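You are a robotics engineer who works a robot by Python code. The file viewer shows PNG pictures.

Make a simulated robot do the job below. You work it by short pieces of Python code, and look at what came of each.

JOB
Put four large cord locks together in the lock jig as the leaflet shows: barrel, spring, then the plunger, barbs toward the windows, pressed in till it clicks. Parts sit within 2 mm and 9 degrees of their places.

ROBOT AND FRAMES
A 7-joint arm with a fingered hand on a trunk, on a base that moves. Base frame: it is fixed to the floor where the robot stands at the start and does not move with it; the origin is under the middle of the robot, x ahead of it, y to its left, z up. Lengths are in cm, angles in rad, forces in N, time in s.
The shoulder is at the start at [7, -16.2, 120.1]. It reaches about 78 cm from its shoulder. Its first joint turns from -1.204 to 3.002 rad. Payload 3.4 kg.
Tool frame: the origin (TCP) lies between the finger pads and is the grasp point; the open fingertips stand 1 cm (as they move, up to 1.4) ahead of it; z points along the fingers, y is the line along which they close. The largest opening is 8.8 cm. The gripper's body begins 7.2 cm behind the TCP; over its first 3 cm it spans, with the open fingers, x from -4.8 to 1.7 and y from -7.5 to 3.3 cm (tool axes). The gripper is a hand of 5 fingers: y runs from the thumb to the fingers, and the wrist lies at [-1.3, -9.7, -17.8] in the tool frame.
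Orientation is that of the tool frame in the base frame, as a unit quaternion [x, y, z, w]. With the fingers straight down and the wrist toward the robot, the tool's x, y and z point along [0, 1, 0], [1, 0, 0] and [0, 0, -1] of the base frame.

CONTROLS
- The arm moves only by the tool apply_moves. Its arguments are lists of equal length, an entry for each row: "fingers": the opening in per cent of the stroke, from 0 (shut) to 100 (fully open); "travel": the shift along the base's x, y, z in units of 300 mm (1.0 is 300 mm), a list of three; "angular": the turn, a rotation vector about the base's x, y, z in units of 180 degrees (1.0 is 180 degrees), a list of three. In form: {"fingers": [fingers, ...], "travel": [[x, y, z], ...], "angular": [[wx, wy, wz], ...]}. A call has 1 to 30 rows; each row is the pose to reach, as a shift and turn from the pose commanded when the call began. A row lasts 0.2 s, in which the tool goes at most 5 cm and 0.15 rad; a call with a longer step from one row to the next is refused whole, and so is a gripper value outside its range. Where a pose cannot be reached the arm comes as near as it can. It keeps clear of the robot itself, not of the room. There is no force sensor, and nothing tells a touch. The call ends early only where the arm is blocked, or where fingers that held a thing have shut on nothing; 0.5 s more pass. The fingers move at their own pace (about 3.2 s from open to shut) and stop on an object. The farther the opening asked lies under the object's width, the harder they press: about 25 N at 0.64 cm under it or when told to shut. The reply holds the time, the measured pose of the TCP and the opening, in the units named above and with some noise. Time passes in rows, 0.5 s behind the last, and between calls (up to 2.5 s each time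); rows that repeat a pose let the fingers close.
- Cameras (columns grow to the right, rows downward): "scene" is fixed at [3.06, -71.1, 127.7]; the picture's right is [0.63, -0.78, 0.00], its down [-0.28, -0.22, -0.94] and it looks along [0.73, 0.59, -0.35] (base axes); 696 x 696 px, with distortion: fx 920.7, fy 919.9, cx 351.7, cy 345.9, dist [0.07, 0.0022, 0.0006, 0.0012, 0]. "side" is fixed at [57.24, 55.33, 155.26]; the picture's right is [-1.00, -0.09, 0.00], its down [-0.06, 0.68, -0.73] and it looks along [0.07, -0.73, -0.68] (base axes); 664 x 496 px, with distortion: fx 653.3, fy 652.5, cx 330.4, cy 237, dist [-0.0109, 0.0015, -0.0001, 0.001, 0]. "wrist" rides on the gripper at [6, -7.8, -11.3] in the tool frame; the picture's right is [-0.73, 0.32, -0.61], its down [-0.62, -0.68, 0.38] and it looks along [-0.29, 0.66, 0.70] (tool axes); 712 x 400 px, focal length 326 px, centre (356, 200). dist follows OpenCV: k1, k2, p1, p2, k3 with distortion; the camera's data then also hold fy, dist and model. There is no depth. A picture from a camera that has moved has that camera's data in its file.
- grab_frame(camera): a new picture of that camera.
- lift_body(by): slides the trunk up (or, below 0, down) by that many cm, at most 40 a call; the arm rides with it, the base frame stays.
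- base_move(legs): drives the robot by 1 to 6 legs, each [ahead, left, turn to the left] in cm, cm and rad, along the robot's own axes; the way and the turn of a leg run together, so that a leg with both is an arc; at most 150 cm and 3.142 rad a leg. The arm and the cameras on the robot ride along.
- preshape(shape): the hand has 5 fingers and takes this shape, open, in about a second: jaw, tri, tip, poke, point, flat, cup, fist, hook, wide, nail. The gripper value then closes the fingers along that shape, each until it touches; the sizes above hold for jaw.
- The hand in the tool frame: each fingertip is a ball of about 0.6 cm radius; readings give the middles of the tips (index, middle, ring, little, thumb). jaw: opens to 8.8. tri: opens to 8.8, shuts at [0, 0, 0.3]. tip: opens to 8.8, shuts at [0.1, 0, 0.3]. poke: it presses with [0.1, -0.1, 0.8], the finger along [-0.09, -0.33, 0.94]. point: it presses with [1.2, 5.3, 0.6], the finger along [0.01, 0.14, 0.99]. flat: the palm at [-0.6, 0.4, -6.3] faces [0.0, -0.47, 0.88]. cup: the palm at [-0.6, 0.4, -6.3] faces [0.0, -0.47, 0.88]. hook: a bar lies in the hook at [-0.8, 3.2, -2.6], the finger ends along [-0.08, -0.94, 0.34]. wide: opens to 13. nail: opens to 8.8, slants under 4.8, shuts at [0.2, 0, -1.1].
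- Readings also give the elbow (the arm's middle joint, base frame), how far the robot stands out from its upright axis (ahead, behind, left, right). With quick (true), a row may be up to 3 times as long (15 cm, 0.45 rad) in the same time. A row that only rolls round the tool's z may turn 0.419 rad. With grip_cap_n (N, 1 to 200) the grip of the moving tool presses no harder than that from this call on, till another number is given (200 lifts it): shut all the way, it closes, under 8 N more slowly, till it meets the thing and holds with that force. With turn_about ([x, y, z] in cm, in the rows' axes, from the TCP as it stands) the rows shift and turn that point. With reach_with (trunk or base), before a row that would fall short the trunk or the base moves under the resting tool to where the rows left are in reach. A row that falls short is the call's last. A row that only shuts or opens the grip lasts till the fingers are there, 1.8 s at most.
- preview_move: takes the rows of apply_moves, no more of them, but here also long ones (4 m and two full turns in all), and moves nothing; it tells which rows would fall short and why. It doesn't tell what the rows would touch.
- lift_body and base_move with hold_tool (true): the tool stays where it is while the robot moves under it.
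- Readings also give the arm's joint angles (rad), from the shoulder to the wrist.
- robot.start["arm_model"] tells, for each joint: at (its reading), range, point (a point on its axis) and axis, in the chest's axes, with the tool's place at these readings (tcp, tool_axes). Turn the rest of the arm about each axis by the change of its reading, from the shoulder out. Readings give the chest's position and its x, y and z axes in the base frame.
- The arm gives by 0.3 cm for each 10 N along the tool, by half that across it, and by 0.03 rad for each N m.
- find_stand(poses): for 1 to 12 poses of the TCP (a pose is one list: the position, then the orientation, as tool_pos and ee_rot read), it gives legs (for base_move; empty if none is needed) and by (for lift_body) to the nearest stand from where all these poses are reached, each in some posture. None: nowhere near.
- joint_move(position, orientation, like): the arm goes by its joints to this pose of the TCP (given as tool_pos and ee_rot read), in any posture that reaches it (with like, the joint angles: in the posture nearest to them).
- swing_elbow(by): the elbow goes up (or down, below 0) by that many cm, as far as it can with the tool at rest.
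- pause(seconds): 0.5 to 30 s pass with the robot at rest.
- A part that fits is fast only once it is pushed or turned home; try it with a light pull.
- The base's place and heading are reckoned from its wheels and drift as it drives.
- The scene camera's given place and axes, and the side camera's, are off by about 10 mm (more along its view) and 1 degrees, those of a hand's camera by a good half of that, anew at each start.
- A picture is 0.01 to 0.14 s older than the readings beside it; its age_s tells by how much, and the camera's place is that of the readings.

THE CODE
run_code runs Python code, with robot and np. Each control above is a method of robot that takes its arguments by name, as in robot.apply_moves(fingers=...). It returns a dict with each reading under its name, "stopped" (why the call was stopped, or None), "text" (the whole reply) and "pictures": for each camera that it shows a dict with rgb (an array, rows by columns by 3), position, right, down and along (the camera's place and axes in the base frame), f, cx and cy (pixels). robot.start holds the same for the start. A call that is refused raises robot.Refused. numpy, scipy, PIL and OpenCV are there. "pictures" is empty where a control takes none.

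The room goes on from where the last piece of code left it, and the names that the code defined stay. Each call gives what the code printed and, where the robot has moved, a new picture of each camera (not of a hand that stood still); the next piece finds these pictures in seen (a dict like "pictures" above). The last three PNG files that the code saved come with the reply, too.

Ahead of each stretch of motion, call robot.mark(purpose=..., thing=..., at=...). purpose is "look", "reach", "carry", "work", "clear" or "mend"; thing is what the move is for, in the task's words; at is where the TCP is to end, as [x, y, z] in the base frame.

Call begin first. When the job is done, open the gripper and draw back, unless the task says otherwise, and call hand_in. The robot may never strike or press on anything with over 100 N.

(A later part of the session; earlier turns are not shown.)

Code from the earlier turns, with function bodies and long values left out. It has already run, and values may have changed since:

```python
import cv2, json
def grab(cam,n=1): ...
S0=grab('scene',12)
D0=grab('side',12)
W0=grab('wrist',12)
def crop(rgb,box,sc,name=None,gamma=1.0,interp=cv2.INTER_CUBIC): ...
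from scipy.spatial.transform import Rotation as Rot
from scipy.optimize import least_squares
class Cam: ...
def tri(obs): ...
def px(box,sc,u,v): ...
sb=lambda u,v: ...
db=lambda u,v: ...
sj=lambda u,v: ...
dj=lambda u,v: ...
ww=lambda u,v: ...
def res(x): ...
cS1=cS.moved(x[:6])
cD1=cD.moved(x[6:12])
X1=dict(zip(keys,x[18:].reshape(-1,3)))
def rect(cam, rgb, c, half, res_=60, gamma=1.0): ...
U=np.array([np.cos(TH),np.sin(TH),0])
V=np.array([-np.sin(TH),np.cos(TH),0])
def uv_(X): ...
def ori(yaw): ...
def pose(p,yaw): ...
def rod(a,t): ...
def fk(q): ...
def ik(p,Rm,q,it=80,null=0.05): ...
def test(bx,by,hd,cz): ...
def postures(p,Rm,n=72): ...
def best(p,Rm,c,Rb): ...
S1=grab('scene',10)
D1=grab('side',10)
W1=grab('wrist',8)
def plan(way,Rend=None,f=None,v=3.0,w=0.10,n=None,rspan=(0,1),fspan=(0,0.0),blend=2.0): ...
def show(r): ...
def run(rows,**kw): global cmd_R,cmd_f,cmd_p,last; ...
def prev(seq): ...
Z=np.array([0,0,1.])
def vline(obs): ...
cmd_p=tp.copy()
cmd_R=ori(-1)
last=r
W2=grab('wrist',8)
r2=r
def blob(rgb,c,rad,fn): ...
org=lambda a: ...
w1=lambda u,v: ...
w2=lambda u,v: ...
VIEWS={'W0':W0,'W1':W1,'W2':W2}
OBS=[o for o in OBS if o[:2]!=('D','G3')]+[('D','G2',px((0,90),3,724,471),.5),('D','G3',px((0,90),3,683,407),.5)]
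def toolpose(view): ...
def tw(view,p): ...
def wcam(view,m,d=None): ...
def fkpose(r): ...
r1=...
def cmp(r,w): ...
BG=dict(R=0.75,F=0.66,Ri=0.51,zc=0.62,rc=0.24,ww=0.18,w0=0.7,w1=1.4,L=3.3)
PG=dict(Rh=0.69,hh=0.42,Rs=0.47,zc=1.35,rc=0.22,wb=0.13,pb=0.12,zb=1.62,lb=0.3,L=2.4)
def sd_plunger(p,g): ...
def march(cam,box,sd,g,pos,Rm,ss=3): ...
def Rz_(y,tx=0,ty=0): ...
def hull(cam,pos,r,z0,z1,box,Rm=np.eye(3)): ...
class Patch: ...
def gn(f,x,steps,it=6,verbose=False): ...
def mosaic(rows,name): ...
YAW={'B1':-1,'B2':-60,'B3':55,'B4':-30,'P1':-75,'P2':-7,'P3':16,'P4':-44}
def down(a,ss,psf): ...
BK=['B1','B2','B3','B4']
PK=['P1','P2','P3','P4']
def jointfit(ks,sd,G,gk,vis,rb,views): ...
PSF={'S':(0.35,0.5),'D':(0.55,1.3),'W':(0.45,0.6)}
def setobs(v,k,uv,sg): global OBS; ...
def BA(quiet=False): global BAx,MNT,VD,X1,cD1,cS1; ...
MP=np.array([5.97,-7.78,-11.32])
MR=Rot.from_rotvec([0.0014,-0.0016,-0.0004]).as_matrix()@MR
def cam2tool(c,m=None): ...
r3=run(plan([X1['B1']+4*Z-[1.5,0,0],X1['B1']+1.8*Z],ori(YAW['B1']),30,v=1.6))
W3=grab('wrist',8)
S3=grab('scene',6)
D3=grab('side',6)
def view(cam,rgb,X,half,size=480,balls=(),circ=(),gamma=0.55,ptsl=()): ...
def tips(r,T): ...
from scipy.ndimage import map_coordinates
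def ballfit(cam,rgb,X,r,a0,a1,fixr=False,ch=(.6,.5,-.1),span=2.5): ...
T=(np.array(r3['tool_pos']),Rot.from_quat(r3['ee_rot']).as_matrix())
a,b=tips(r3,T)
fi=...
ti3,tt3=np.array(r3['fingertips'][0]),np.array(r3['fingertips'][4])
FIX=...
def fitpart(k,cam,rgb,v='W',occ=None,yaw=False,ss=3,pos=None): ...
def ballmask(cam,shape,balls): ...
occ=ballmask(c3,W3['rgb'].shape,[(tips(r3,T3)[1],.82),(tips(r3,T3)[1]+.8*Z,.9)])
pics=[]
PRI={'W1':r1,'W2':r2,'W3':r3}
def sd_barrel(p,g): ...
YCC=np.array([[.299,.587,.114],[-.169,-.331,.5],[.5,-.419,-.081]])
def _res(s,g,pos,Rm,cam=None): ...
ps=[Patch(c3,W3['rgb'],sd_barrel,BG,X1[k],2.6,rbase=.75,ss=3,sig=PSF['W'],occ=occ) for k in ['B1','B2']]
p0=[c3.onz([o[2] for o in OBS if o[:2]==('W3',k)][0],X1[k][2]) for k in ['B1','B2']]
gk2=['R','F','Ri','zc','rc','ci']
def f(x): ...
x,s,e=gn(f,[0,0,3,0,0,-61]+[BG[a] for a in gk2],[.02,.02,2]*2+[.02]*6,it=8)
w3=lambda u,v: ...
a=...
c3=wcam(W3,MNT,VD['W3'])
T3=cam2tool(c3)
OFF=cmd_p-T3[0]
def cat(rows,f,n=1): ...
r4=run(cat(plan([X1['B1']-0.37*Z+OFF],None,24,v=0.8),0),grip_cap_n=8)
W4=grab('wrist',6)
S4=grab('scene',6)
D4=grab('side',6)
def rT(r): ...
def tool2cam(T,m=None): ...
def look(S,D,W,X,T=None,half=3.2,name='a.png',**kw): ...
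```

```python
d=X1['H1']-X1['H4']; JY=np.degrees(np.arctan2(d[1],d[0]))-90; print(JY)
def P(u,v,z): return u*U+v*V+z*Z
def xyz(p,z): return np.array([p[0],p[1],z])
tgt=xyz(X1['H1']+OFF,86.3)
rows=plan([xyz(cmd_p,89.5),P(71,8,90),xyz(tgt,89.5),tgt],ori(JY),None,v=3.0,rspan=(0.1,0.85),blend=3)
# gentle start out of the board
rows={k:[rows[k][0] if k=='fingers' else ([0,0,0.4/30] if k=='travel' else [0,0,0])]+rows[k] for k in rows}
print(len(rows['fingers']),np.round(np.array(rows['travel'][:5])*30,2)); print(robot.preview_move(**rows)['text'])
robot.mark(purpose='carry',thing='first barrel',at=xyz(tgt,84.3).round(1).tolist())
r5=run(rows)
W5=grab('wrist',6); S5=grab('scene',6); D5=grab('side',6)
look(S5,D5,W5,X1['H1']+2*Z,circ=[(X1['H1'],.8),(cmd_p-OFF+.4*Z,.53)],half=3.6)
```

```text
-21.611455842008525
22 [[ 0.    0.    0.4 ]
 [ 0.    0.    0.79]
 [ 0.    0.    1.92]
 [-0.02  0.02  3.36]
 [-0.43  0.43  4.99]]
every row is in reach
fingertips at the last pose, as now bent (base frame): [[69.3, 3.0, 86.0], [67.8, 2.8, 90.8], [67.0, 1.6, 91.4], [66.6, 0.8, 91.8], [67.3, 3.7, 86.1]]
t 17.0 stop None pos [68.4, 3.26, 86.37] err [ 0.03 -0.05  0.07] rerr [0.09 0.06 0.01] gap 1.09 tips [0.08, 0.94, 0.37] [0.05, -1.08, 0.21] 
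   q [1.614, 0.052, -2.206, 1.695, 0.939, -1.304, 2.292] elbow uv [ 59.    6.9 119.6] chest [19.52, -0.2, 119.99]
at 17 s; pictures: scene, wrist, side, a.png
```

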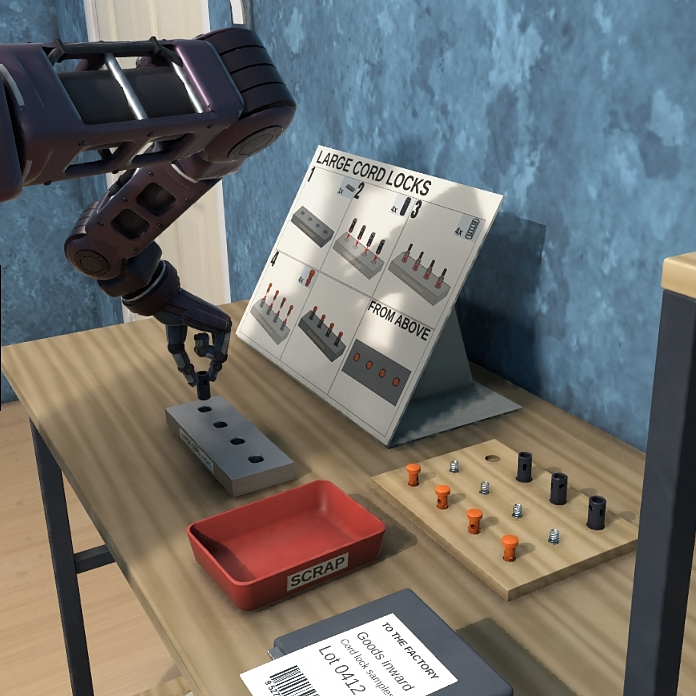

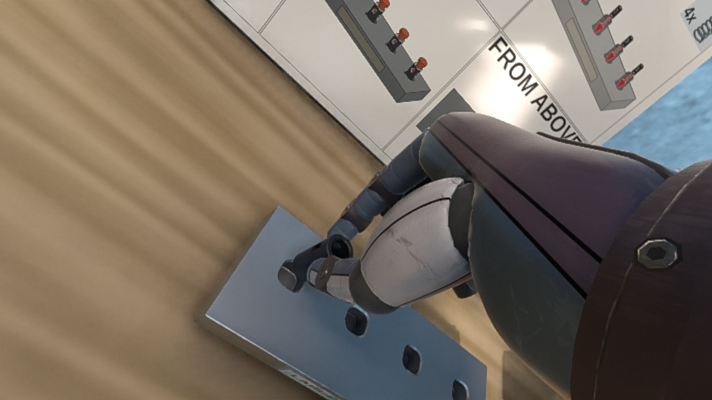

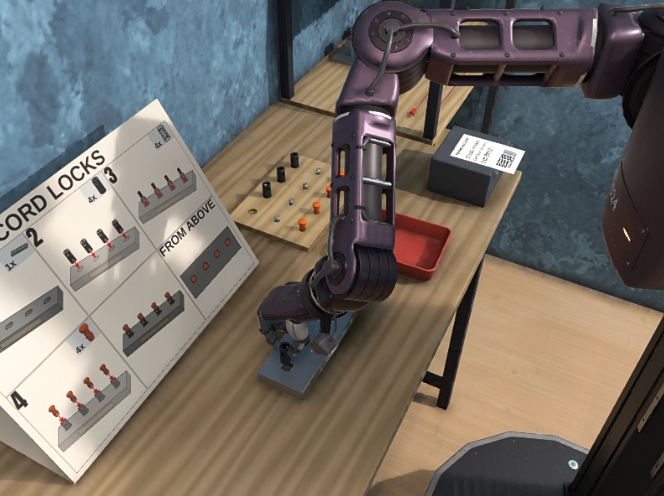

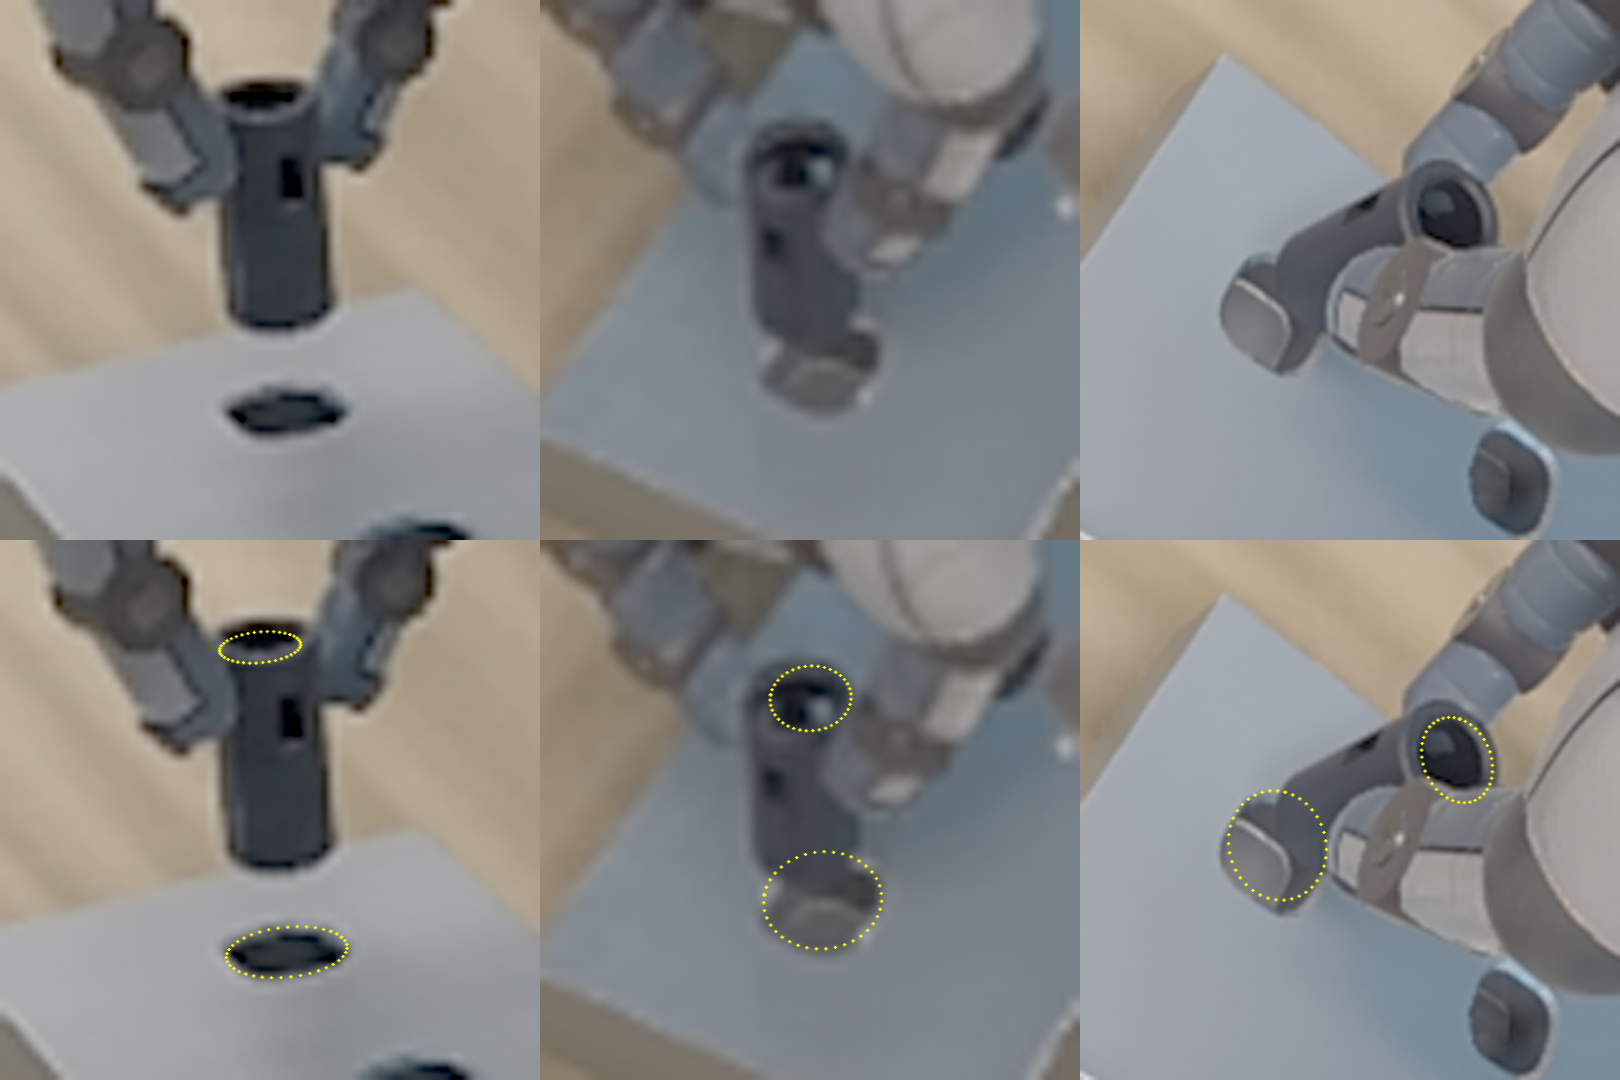

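```python
crop(W5['rgb'],(190,190,500,400),5,'a.png',.6)
crop(W5['rgb'],(320,0,712,130),4,'b.png',.8)
c5=tool2cam(rT(r5))
mosaic([[rect(c5,W5['rgb'],X1[k],(1.6,1.6),120,0.6) for k in ['H1','H2','H3','H4']]],'c.png')
```

```text
at 17 s; pictures: a.png, b.png, c.png
```

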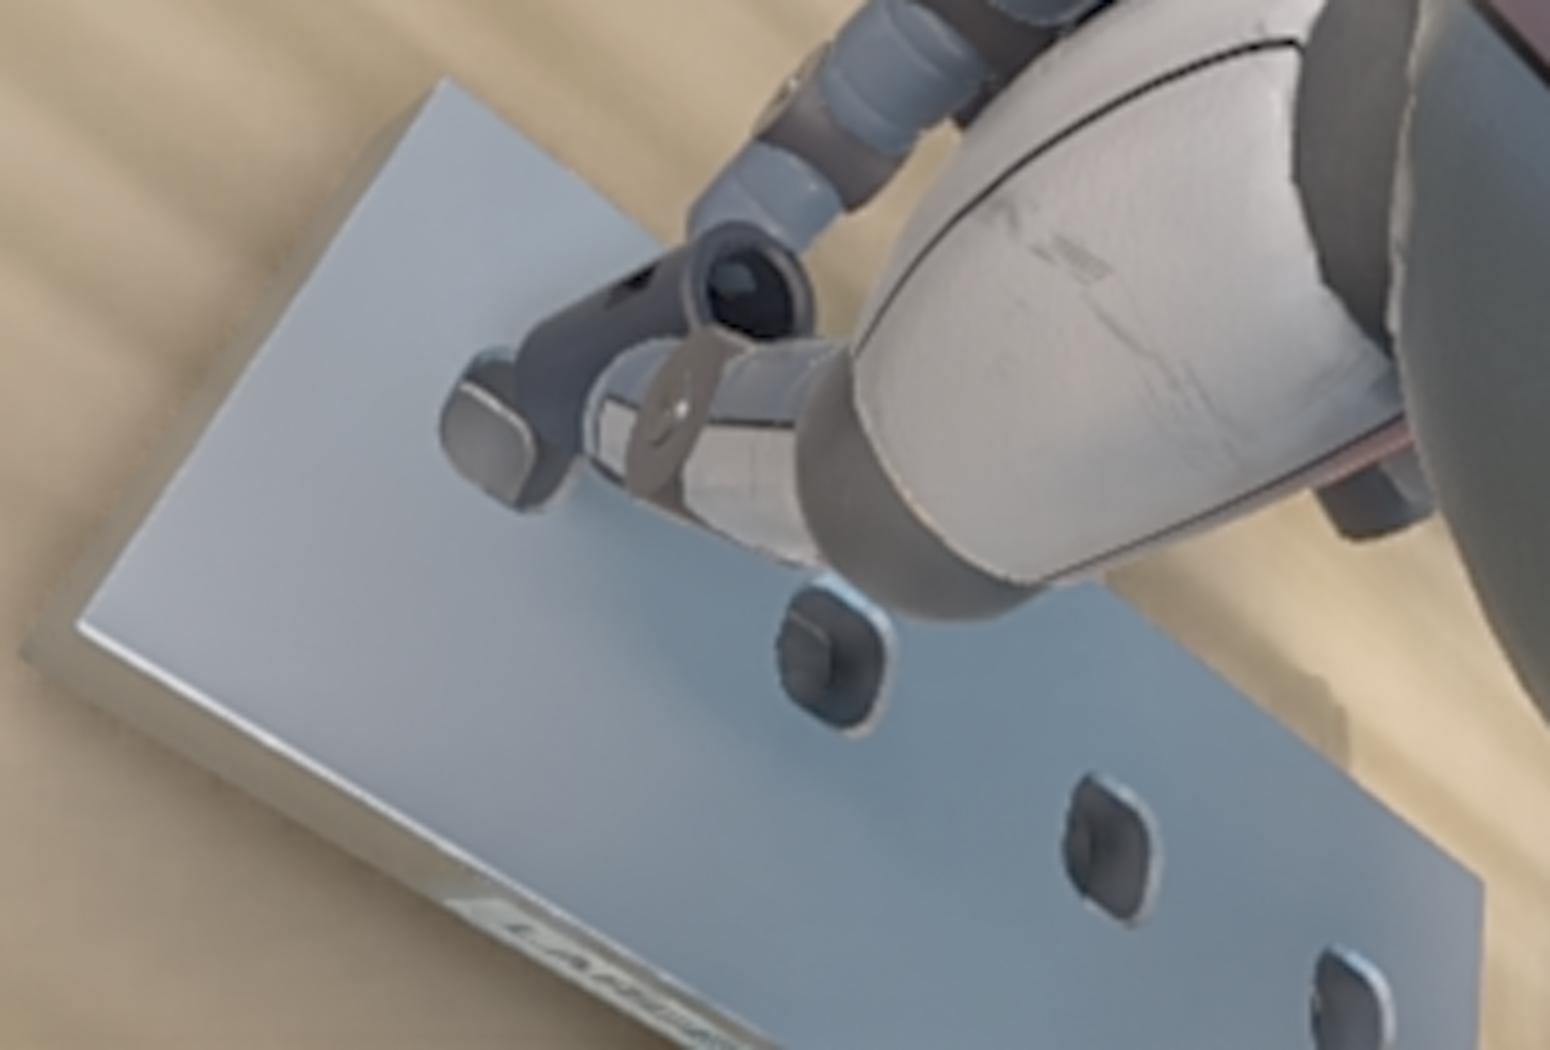

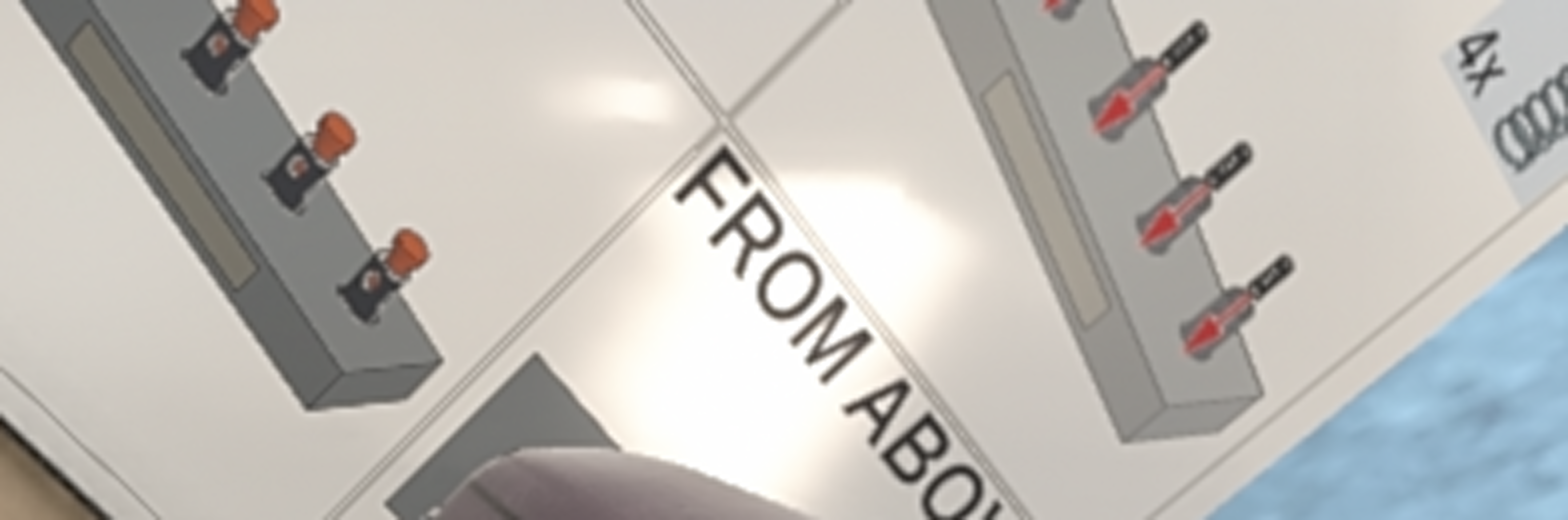

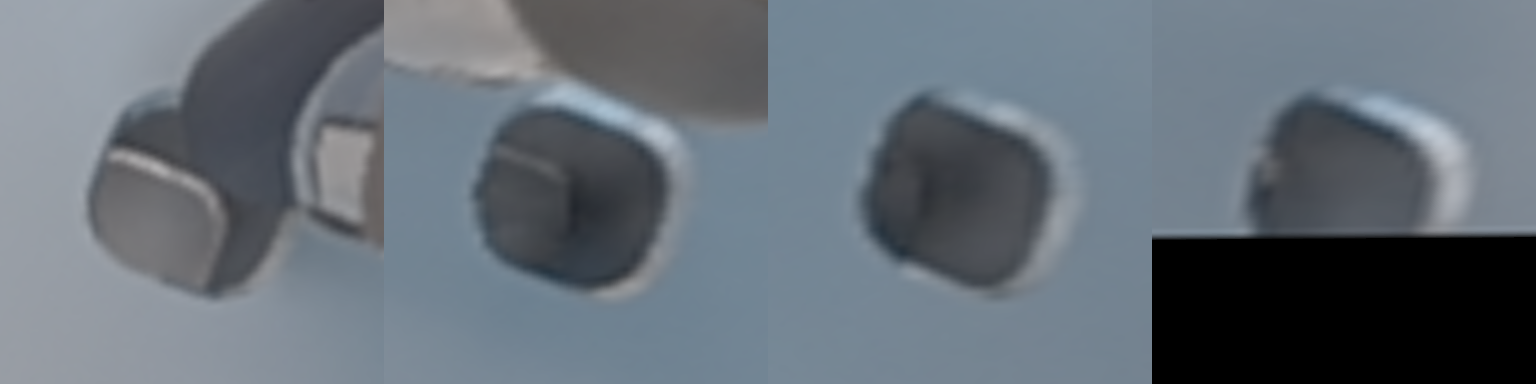

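```python
HG=dict(A=0.70,B=0.77,rc=0.5,ch=0.1,L=1.15)
def sd_hole(p,g):
    qa=np.abs(p[:,0])-g['A']+g['rc']; qb=np.abs(p[:,1])-g['B']+g['rc']; z=p[:,2]
    s=np.hypot(np.maximum(qa,0),np.maximum(qb,0))+np.minimum(np.maximum(qa,qb),0)-g['rc']
    wall=-s; ch=(-s+g['ch']+z)*.707; fl=z+g['L']; m=np.maximum(np.maximum(z,wall),ch); o=np.minimum(m,fl); f=lambda a:np.where(np.abs(a-o)<1e-9,o,-9)
    return np.stack([f(z),f(wall),f(ch),f(fl)])
def march(cam,box,sd,g,pos,Rm,ss=3):
    xs=box[0]+(np.arange((box[2]-box[0])*ss)+.5)/ss-.5; ys=box[1]+(np.arange((box[3]-box[1])*ss)+.5)/ss-.5
    G=np.stack(np.meshgrid(xs,ys),-1); sh=G.shape[:2]
    G=G+np.random.RandomState(0).uniform(-.5,.5,G.shape)/ss
    d=(cam.ray(G.reshape(-1,2))@Rm); o=(cam.C-pos)@Rm
    cen=np.array([0,0,-g['L']/2]); rad=np.hypot(g['L']/2,3 if sd is sd_hole else 0.9); tc=d@(cen-o); t=tc-rad
    act=np.arange(len(d)); hit=np.zeros(len(d),bool)
    for i in range(50):
        s=sd(o+d[act]*t[act,None],g).max(0); t[act]+=s; h=s<0.002; hit[act[h]]=True
        act=act[~h&(t[act]<tc[act]+rad)]
        if not len(act): break
    hit[act]=True
    p=o+d[hit]*t[hit,None]; s=sd(p,g); idn=np.full(len(d),-1); idn[hit]=s.argmax(0); s0=s.max(0)
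    if sd is sd_hole: idn[idn==0]=-1
    n=np.stack([sd(p+e*1e-3,g).max(0)-s0 for e in np.eye(3)],-1); n/=np.linalg.norm(n,axis=1)[:,None]+1e-9
    N=np.zeros((len(d),3)); N[hit]=n@Rm.T; Pp=np.zeros((len(d),3)); Pp[hit]=p
    return idn.reshape(sh),N.reshape(sh+(3,)),Pp.reshape(sh+(3,))
def hfeat(idn,N,Pp):
    m=idn==1; c=idn==2; return [m,m*N[...,0],m*N[...,1],m*Pp[...,2],c,c*N[...,0],c*N[...,1],idn==3,(idn==3)*Pp[...,0],(idn==3)*Pp[...,1]]
HK=['H1','H2','H3','H4']
def holepatch(cam,rgb,k,v,occ=None):
    pa=Patch(cam,rgb,sd_hole,HG,X1[k],0.25,rbase=0,occ=occ,ss=4,sig=PSF[v]); pa.feat=hfeat; return pa
m=np.zeros((400,712),np.uint8); a5=lambda u,v:px((190,190),5,u,v)
cv2.fillPoly(m,[np.array([a5(*p) for p in [(505,340),(700,200),(1200,200),(1200,560),(960,635),(890,612),(830,572),(590,478),(535,455),(505,410)]]).round().astype(np.int32)],1); occ5=m>0
hp=[(k,holepatch(c5,W5['rgb'],k,'W',occ5)) for k in HK]; hk=list(HG)
def f(x):
    g=dict(zip(hk,x[9:])); return np.concatenate([pa.res(g,X1[k]+np.r_[x[2*i:2*i+2],0],Rz_(x[8])) for i,(k,pa) in enumerate(hp)])
x,s,e=gn(f,[0]*8+[JY]+[HG[a] for a in hk],[.02]*8+[3]+[.02]*5,it=10); print(x.round(3),e); HG.update(zip(hk,x[9:]))
for i,k in enumerate(HK): setobs('W5',k,c5.proj(X1[k]+np.r_[x[2*i:2*i+2],0]),.25 if i<3 else .4)
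pics=[[pa.pic(250) for k,pa in hp]]
for v,c,im,ks in [('S',cS1,S1,HK),('D',cD1,D1,HK),('W1',wcam(W1,MNT,VD['W1']),W1,HK[2:])]:
    pics.append([])
    for k in ks:
        pa=holepatch(c,im['rgb'],k,v[0]); x,s,e=gn(lambda x:pa.res(HG,X1[k]+np.r_[x,0],Rz_(JY)),[0,0],[.03,.03]); print(v,k,x.round(2),round(e,2)); setobs(v,k,c.proj(X1[k]+np.r_[x,0]),.25); pics[-1].append(pa.pic(150))
for k,a in dict(J4=(445,71),J1=(71,626),J3=(1485,882)).items(): setobs('W5',k,a5(*a),.5)
VIEWS['W5']=W5; PRI['W5']=r5; FIX=[f_ for f_ in FIX if f_[1]!='W1']
BA(); mosaic(pics,'a.png')
c5=wcam(W5,MNT,VD['W5']); T5=cam2tool(c5); print('tool',T5[0],'cmd',cmd_p,'read',r5['tool_pos'],np.degrees(Rot.from_matrix(T5[1]@cmd_R.as_matrix().T).as_rotvec()))
```

```text
[ -0.016  -0.054  -0.006  -0.049  -0.007  -0.099   0.009  -0.122 -22.093   0.683   0.769   0.492   0.111   1.081] 0.7282291321985381
S H1 [0.07 0.07] 0.65
S H2 [0.04 0.06] 0.77
S H3 [0.04 0.05] 0.69
S H4 [0.07 0.04] 0.68
D H1 [ 0.02 -0.02] 0.54
D H2 [-0.01 -0.02] 0.62
D H3 [-0.01 -0.07] 0.36
D H4 [ 0.03 -0.04] 0.66
W1 H3 [0.   0.02] 0.97
W1 H4 [0.03 0.  ] 0.65
cost 45.32314338434393 193
[-0.006 -0.646  0.212  0.009  0.02  -0.009  0.64   0.01   0.223  0.001  0.009  0.009]
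mnt [ 0.5989  0.3874 -0.1113 -0.0005  0.0157  0.0011 -0.0003 -0.2327 -0.224 ] [0.0344 0.0369 0.0614 0.002  0.0019 0.0016]
[[ 0.402  0.068  0.018 -0.    -0.001 -0.001]
 [-0.003 -0.033  0.024  0.001  0.    -0.001]
 [-0.053 -0.045 -0.033 -0.001  0.001 -0.   ]
 [-0.039  0.121 -0.041  0.001 -0.     0.002]
 [-0.065  0.023  0.065 -0.001 -0.     0.   ]]
fix D W2 [0.03 4.8  0.24] [0.76 0.33]
fix D W2 [-0.03 -4.96  0.02] [-0.49 -0.67]
fix W2 W2 [0.03 4.8  0.24] [ 0.46 -1.22]
fix S W3 [0.01 1.91 0.39] [0.08 0.11]
fix D W3 [0.01 1.91 0.39] [ 0.24 -0.66]
fix W3 W3 [0.01 1.91 0.39] [-0.16  0.06]
fix D W3 [-0.02 -2.04  0.36] [-0.76  0.86]
B1 [ 79.24 -28.98  83.94] [0.05 0.04 0.05]
B2 [ 77.41 -33.63  83.94] [0.05 0.04 0.05]
B3 [ 75.56 -38.28  83.93] [0.06 0.05 0.05]
B4 [ 73.74 -42.93  83.92] [0.06 0.05 0.05]
H1 [68.31  3.22 82.2 ] [0.06 0.05 0.06]
H2 [66.55 -1.22 82.2 ] [0.05 0.05 0.06]
H3 [64.8  -5.69 82.21] [0.05 0.05 0.06]
H4 [ 63.04 -10.17  82.21] [0.05 0.05 0.06]
K1 [ 68.47 -21.03  81.25] [0.05 0.05 0.07]
P1 [ 69.94 -25.32  83.16] [0.05 0.04 0.05]
P2 [ 68.1  -29.98  83.16] [0.05 0.04 0.05]
P3 [ 66.26 -34.63  83.16] [0.06 0.05 0.05]
P4 [ 64.41 -39.28  83.16] [0.06 0.05 0.05]
tool [68.44005628  3.2487738  86.29413483] cmd [68.36735202  3.31215815 86.3       ] read [68.4, 3.26, 86.37] [ 0.19558583  0.1373417  -0.08046705]
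at 17 s; pictures: a.png
```

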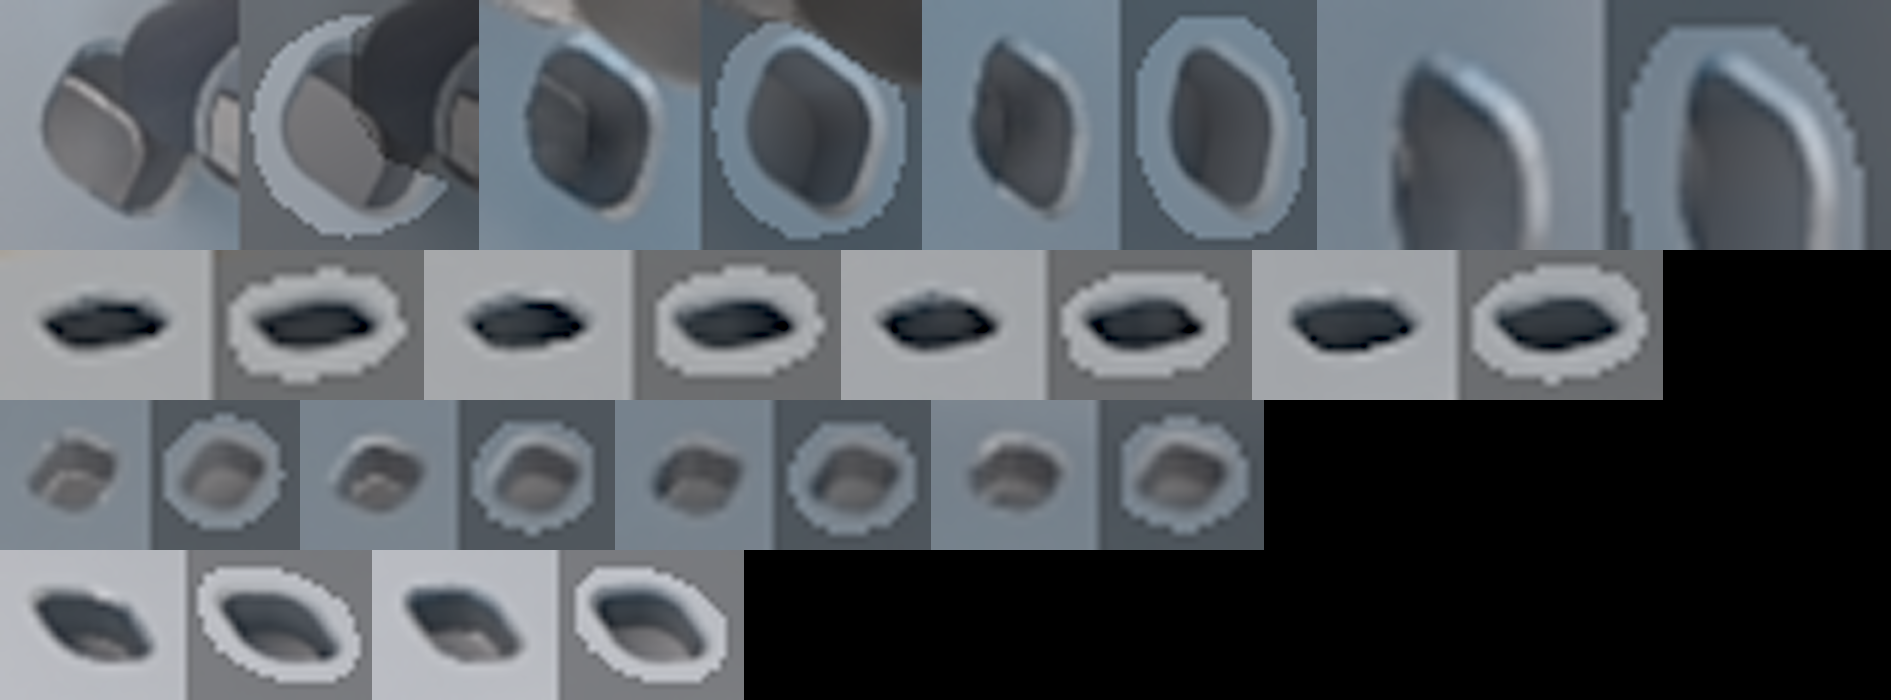

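```python
def fingerballs(T,w):
    th=[(0.03,-w/2-.66,.22,.8),(0,-w/2-1.1,-.55,.85),(0,-w/2-1.5,-1.3,1.05),(0,-w/2-1.75,-2.4,.95),(0,-w/2-1.9,-3.5,1.0),(0,-w/2-2.0,-4.6,1.3)]
    ix=[(0.06,w/2+.5,.35,.6),(0.06,w/2+.9,-.3,.6),(0.06,w/2+1.3,-.9,.7)]
    return [(T[0]+T[1]@np.array(a[:3]),a[3]) for a in th+ix]
def fitheld(sd,G,views,T,w,pos,yaw,fitL=False,name='a.png',tilt=(0,0),it=8,vis=None,rbase=0,tp=3.):
    x=np.r_[pos,yaw,tilt,G['L']]
    for rep in range(2):
        ps=[]
        for v,c,im,bg in views:
            occ=None
            if T is not None:
                fb=fingerballs(T,w); dd=(c.C-x[:3])*[1,1,0]; dd/=np.linalg.norm(dd)
                front=[b for b in fb if (b[0]-x[:3])@dd>-.3]; back=[b for b in fb if (b[0]-x[:3])@dd<=-.3]; H,Wd=im['rgb'].shape[:2]
                occ=ballmask(c,(H,Wd),front)|(ballmask(c,(H,Wd),back)&~hull(c,x[:3],w/2-.03 if sd is sd_barrel else w/2+.15,0,-G['L'],[0,0,Wd,H],Rz_(*x[3:6])))
            ps.append(Patch(c,im['rgb'],sd,G,x[:3],vis or G['L']+.15,rbase=rbase,occ=occ,ss=4 if v!='W' else 3,sig=PSF[v],bg=None if bg is None else bg['rgb']))
        def f(y):
            g=dict(G)
            if fitL: g['L']=y[6]
            return np.concatenate([pa.res(g,y[:3],Rz_(*y[3:6]))*(.6 if vw[0]=='W' else 1) for pa,vw in zip(ps,views)]+[y[4:6]/tp])
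        n=6+fitL; y,s,e=gn(f,x[:n],[.03,.03,.03,3,1,1,.03][:n],it=it); x[:n]=y
    if name: mosaic([[pa.pic(400) for pa in ps]],name)
    Rm=Rz_(*x[3:6]); bot=x[:3]-Rm[:,2]*x[6]
    print('top',x[:3].round(2),'yaw,tilt',x[3:6].round(1),'L',x[6].round(2),'bot',bot.round(2),'sd',s.round(2),'rms',round(e,2))
    if T is not None: print('  in tool: top',(T[1].T@(x[:3]-T[0])).round(2),'bot',(T[1].T@(bot-T[0])).round(2))
    return x,bot
BG['L']=3.1
x,bot=fitheld(sd_barrel,BG,[('S',cS1,S5,S1),('D',cD1,D5,D1),('W',c5,W5,None)],T5,1.35,T5[0]+.4*Z,JY,True); BG['L']=x[6]
print('bot-hole',(bot-X1['H1']).round(2))
```

```text
top [68.48  3.32 86.69] yaw,tilt [-13.8  -0.2   0.8] L 3.17 bot [68.43  3.31 83.53] sd [0.   0.   0.   0.64 0.16 0.15 0.01] rms 0.92
  in tool: top [ 0.09  0.   -0.4 ] bot [ 0.05 -0.02  2.77]
bot-hole [0.12 0.1  1.33]
at 17 s; pictures: none, as the robot has not moved
```

```python
x,bot=fitheld(sd_barrel,BG,[('S',cS1,S5,S1),('D',cD1,D5,D1),('W',c5,W5,None)],T5,1.35,x[:3],JY,False,name='fit1.png')
x2,_=fitheld(sd_barrel,BG,[('S',cS1,S5,S1),('D',cD1,D5,D1)],T5,1.35,x[:3],JY,False,name=None)
x2,_=fitheld(sd_barrel,BG,[('W',c5,W5,None)],T5,1.35,x[:3],JY,False,name=None)
mosaic([[crop(w['rgb'],(285,215,375,300),9,None,.45) for w in (W4,W5)]],'b.png')
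```

```text
top [68.48  3.32 86.69] yaw,tilt [-15.   -0.2   0.8] L 3.17 bot [68.43  3.31 83.53] sd [0.   0.   0.   0.64 0.16 0.16] rms 0.93
  in tool: top [ 0.08  0.   -0.4 ] bot [ 0.05 -0.02  2.77]
top [68.46  3.31 86.69] yaw,tilt [-19.9   0.3   0.2] L 3.17 bot [68.45  3.33 83.53] sd [0.01 0.01 0.01 1.21 0.27 0.26] rms 0.73
  in tool: top [ 0.07 -0.01 -0.4 ] bot [ 0.07 -0.01  2.77]
top [68.51  3.29 86.64] yaw,tilt [-6.9  0.3  1.6] L 3.17 bot [68.42  3.3  83.48] sd [0.01 0.01 0.02 0.67 0.21 0.26] rms 0.97
  in tool: top [ 0.06  0.05 -0.35] bot [ 0.04 -0.03  2.82]
at 17 s; pictures: fit1.png, b.png
```

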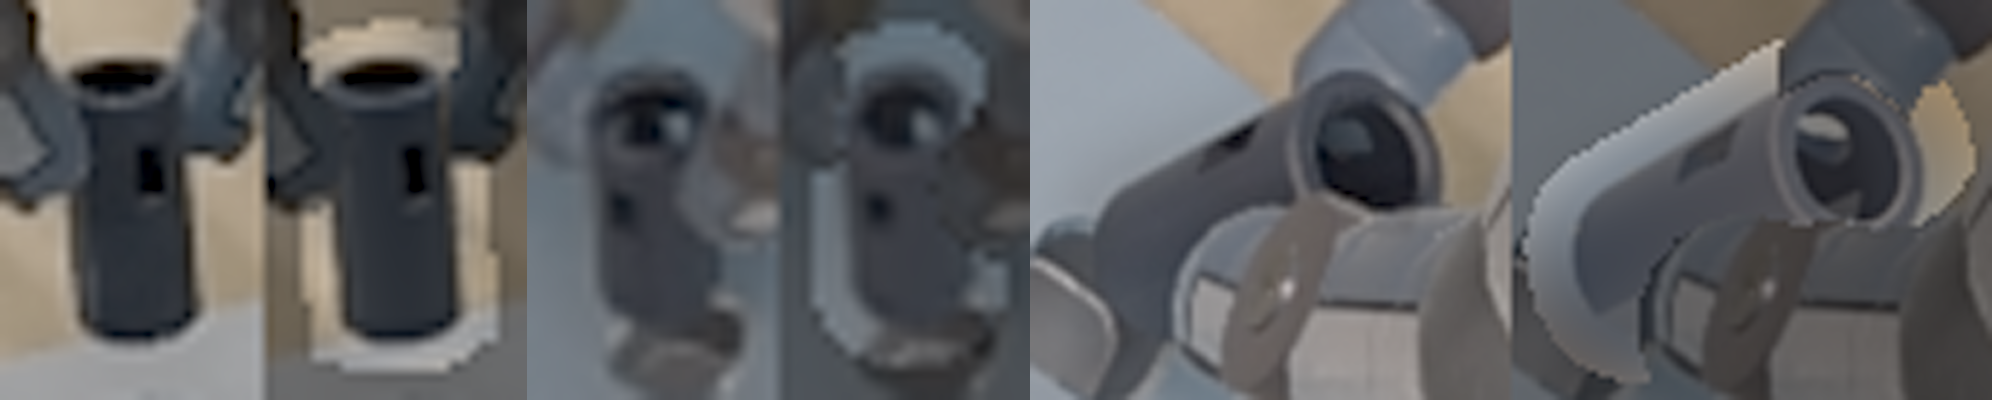

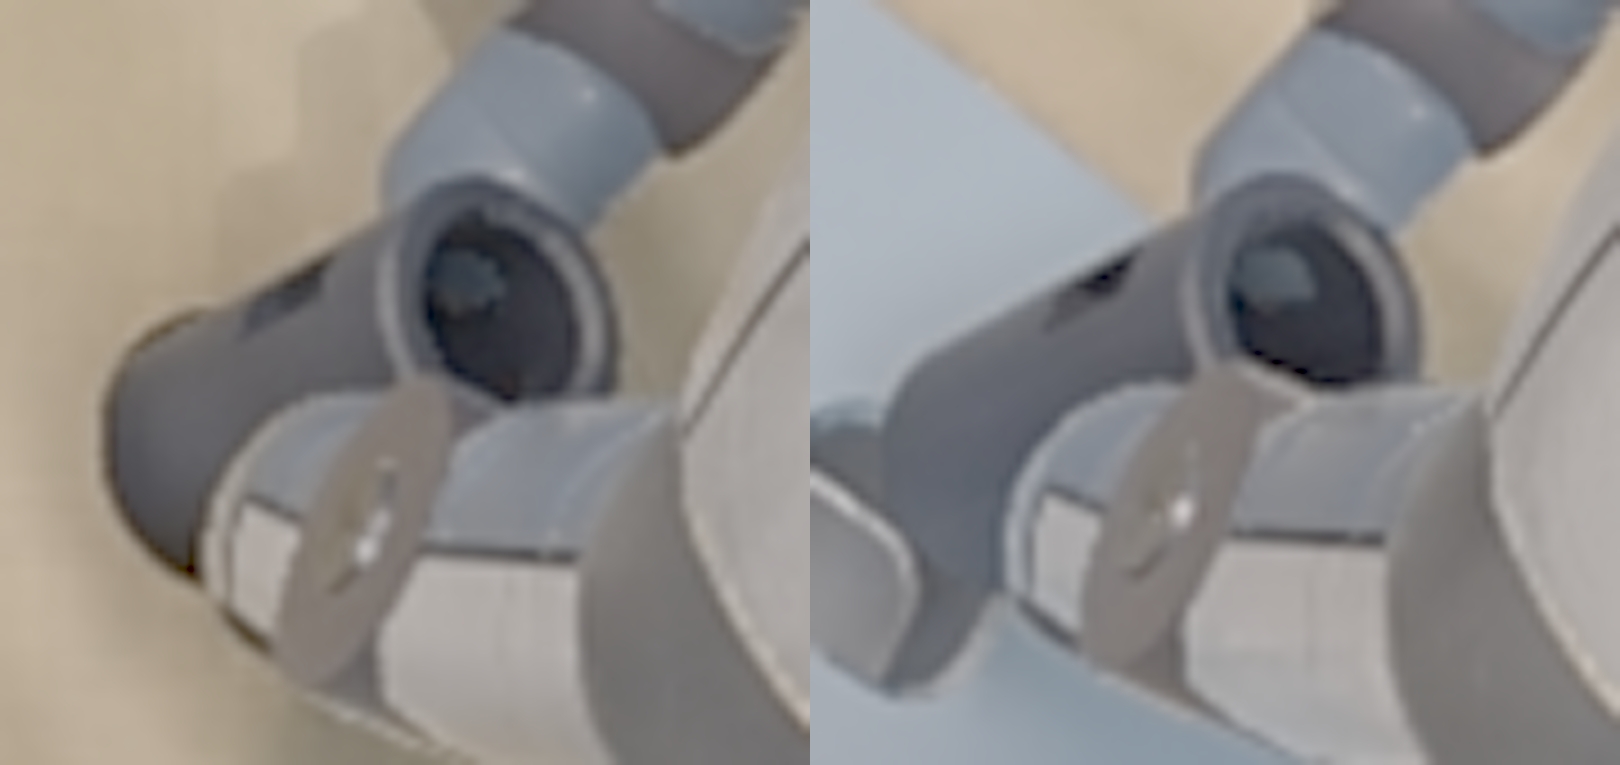

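```python
def fitheld(sd,G,views,T,w,pos,yaw,fitL=False,name='fit1.png',tilt=(0,0),it=8,vis=None,rbase=0,tp=3.):
    x=np.r_[pos,yaw,tilt,G['L']]
    for rep in range(2):
        ps=[]
        for v,c,im,bg in views:
            occ=None
            if T is not None:
                fb=fingerballs(T,w); dd=(c.C-x[:3])*[1,1,0]; dd/=np.linalg.norm(dd)
                front=[b for b in fb if (b[0]-x[:3])@dd>-.3]; back=[b for b in fb if (b[0]-x[:3])@dd<=-.3]; H,Wd=im['rgb'].shape[:2]; full=[0,0,Wd,H]; Rm=Rz_(*x[3:6])
                body=hull(c,x[:3],.64,0,-G['L'],full,Rm) if sd is sd_barrel else hull(c,x[:3],.72,0,-.4,full,Rm)|hull(c,x[:3],.5,0,-G['L'],full,Rm)
                occ=ballmask(c,(H,Wd),front)|(ballmask(c,(H,Wd),back)&~body)
                if sd is sd_barrel and v=='W': occ|=hull(c,x[:3],.42,0,-.01,full)
            ps.append(Patch(c,im['rgb'],sd,G,x[:3],vis or G['L']+.15,rbase=rbase,occ=occ,ss=4 if v!='W' else 3,sig=PSF[v],bg=None if bg is None else bg['rgb']))
        def f(y):
            g=dict(G)
            if fitL: g['L']=y[6]
            return np.concatenate([pa.res(g,y[:3],Rz_(*y[3:6]))*(.5 if vw[0]=='W' else 1) for pa,vw in zip(ps,views)]+[y[4:6]/tp])
        n=6+fitL; y,s,e=gn(f,x[:n],[.03,.03,.03,3,1,1,.03][:n],it=it); x[:n]=y
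    if name: mosaic([[pa.pic(330) for pa in ps]],name)
    Rm=Rz_(*x[3:6]); bot=x[:3]-Rm[:,2]*x[6]
    print('top',x[:3].round(2),'yaw,tilt',x[3:6].round(1),'L',x[6].round(2),'bot',bot.round(2),'rms',round(e,2))
    if T is not None: print('  in tool: top',(T[1].T@(x[:3]-T[0])).round(2),'bot',(T[1].T@(bot-T[0])).round(2))
    return x,bot
def snap(n=5):
    global Sn,Dn,Wn,Tn,cn
    Sn,Dn,Wn=grab('scene',n),grab('side',n),grab('wrist',n)
    Tc=cam2tool(wcam(Wn,MNT)); Tr=rT(last); Tn=(.65*Tr[0]+.35*Tc[0],Rot.from_matrix([Tr[1],Tr[1],Tc[1],cmd_R.as_matrix()]).mean().as_matrix()); cn=tool2cam(Tn)
    HIST.append((Sn,Dn,Wn,Tn,cmd_p.copy(),last))
HIST=[]
dxy=np.array([-.13,-.10,0]); p0=cmd_p.copy()
robot.mark(purpose='carry',thing='first barrel',at=(p0+dxy-2.41*Z).round(1).tolist())
run(plan([p0+dxy-1.1*Z],v=0.5)); snap()
x,bot=fitheld(sd_barrel,BG,[('S',cS1,Sn,S1),('D',cD1,Dn,D1)],Tn,1.35,Tn[0]+.4*Z,JY,name='fit1.png'); print('bot-hole',(bot-X1['H1']).round(2))
look(Sn,Dn,Wn,X1['H1']+1.3*Z,Tn,name='a.png')
```

```text
t 18.1 stop None pos [68.26, 3.43, 85.3] err [0.02 0.22 0.1 ] rerr [0.09 0.06 0.01] gap 1.09 tips [0.08, 0.94, 0.37] [0.05, -1.08, 0.21] 
   q [1.588, 0.045, -2.215, 1.676, 0.918, -1.299, 2.299] elbow uv [ 59.    7.1 118.9] chest [19.52, -0.2, 119.99]
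top [68.37  3.35 85.64] yaw,tilt [-21.2  -0.9   0.2] L 3.17 bot [68.36  3.3  82.47] rms 0.89
  in tool: top [ 0.    0.12 -0.36] bot [-0.05  0.13  2.8 ]
bot-hole [0.04 0.08 0.28]
at 18 s; pictures: scene, wrist, side, fit1.png, a.png
```

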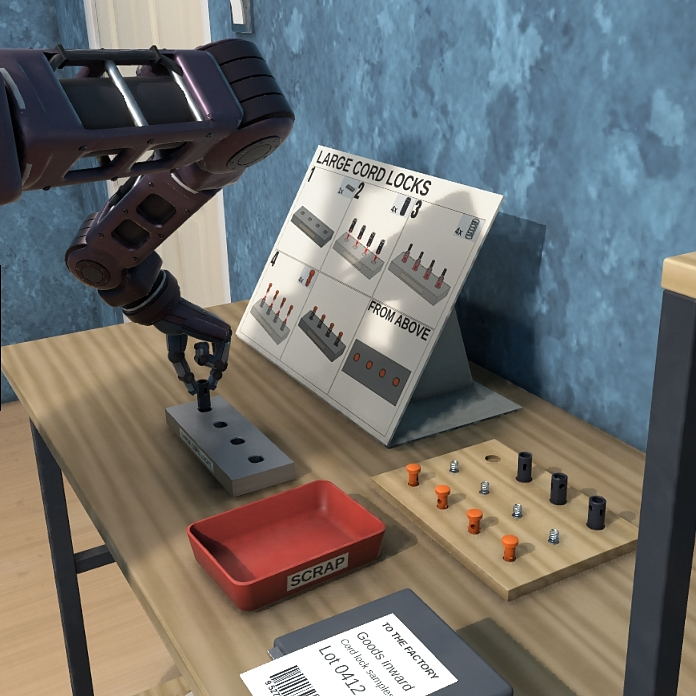

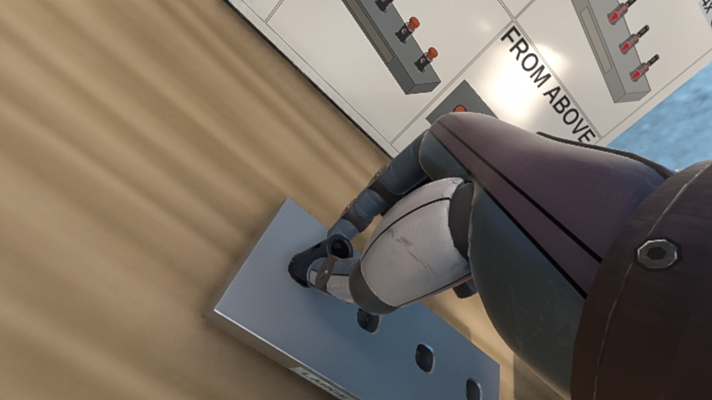

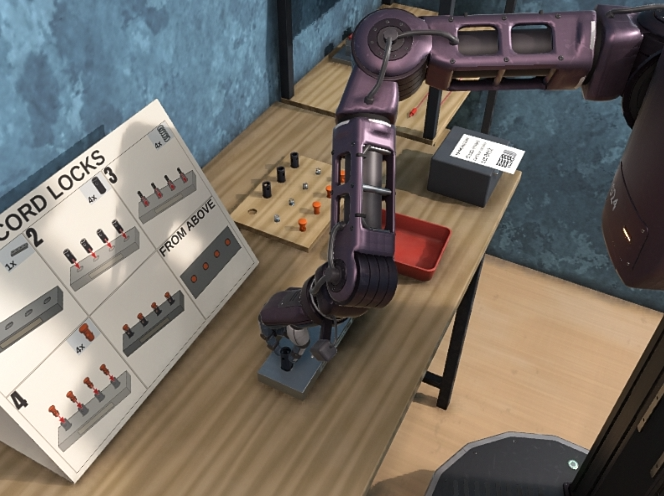

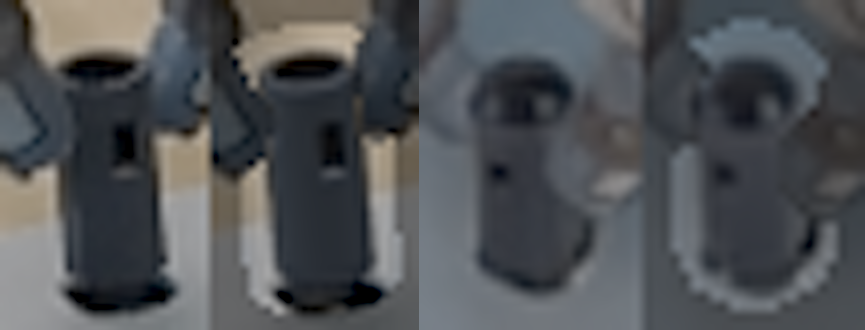

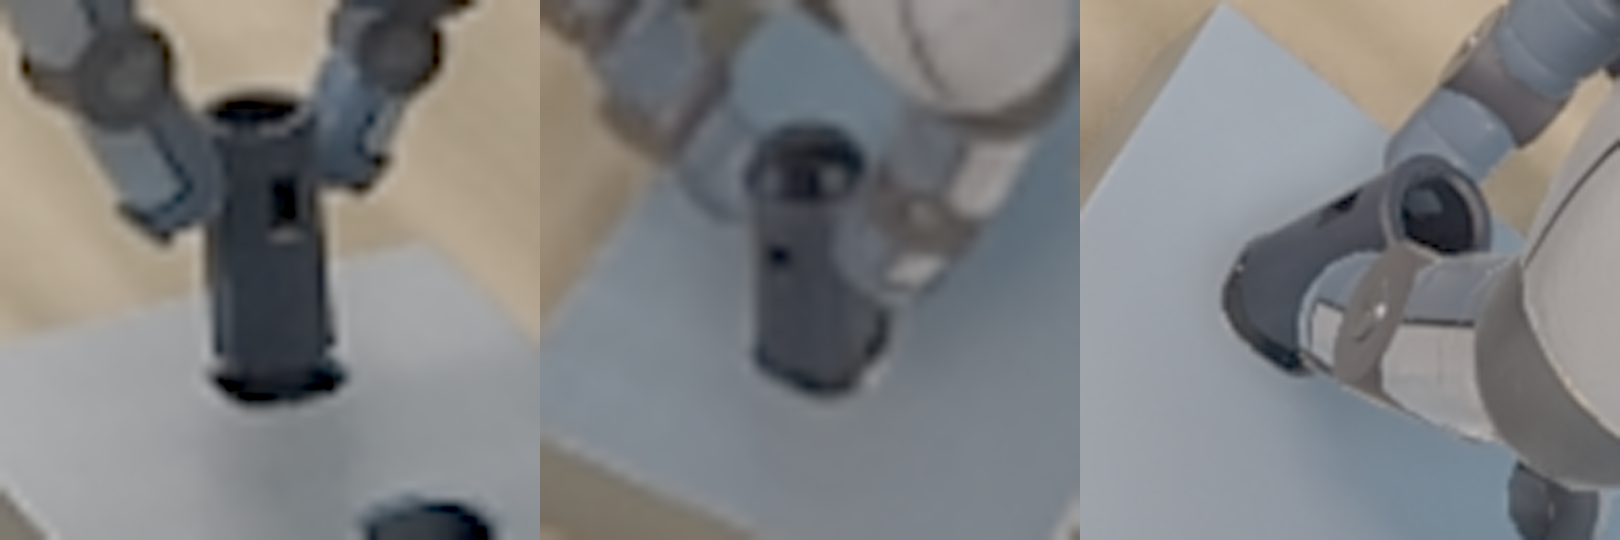

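```python
p0=cmd_p.copy(); dxy=np.array([-.05,-.09,0])
run(plan([p0+dxy-.1*Z,p0+dxy-1.38*Z],v=0.35,blend=.05)); snap()
x,bot=fitheld(sd_barrel,BG,[('S',cS1,Sn,S1),('D',cD1,Dn,D1)],Tn,1.35,Tn[0]+.4*Z,JY,name='fit1.png',vis=2.1,rbase=.75); print('bot-hole',(bot-X1['H1']).round(2))
look(Sn,Dn,Wn,X1['H1']+1.3*Z,Tn,name='a.png')
```

```text
t 19.7 stop None pos [68.2, 3.27, 83.75] err [ 0.01  0.15 -0.07] rerr [0.09 0.06 0.01] gap 1.15 tips [0.01, 1.11, 0.35] [0.2, -1.07, 0.21] 
   q [1.552, 0.04, -2.227, 1.649, 0.89, -1.29, 2.306] elbow uv [ 59.2   6.9 117.9] chest [19.52, -0.2, 119.99]
top [68.38  3.28 84.22] yaw,tilt [-18.9  -2.7   2.3] L 3.17 bot [68.25  3.14 81.06] rms 1.0
  in tool: top [ 0.06  0.13 -0.46] bot [-0.13  0.07  2.7 ]
bot-hole [-0.07 -0.08 -1.13]
at 20 s; pictures: scene, wrist, side, fit1.png, a.png
```

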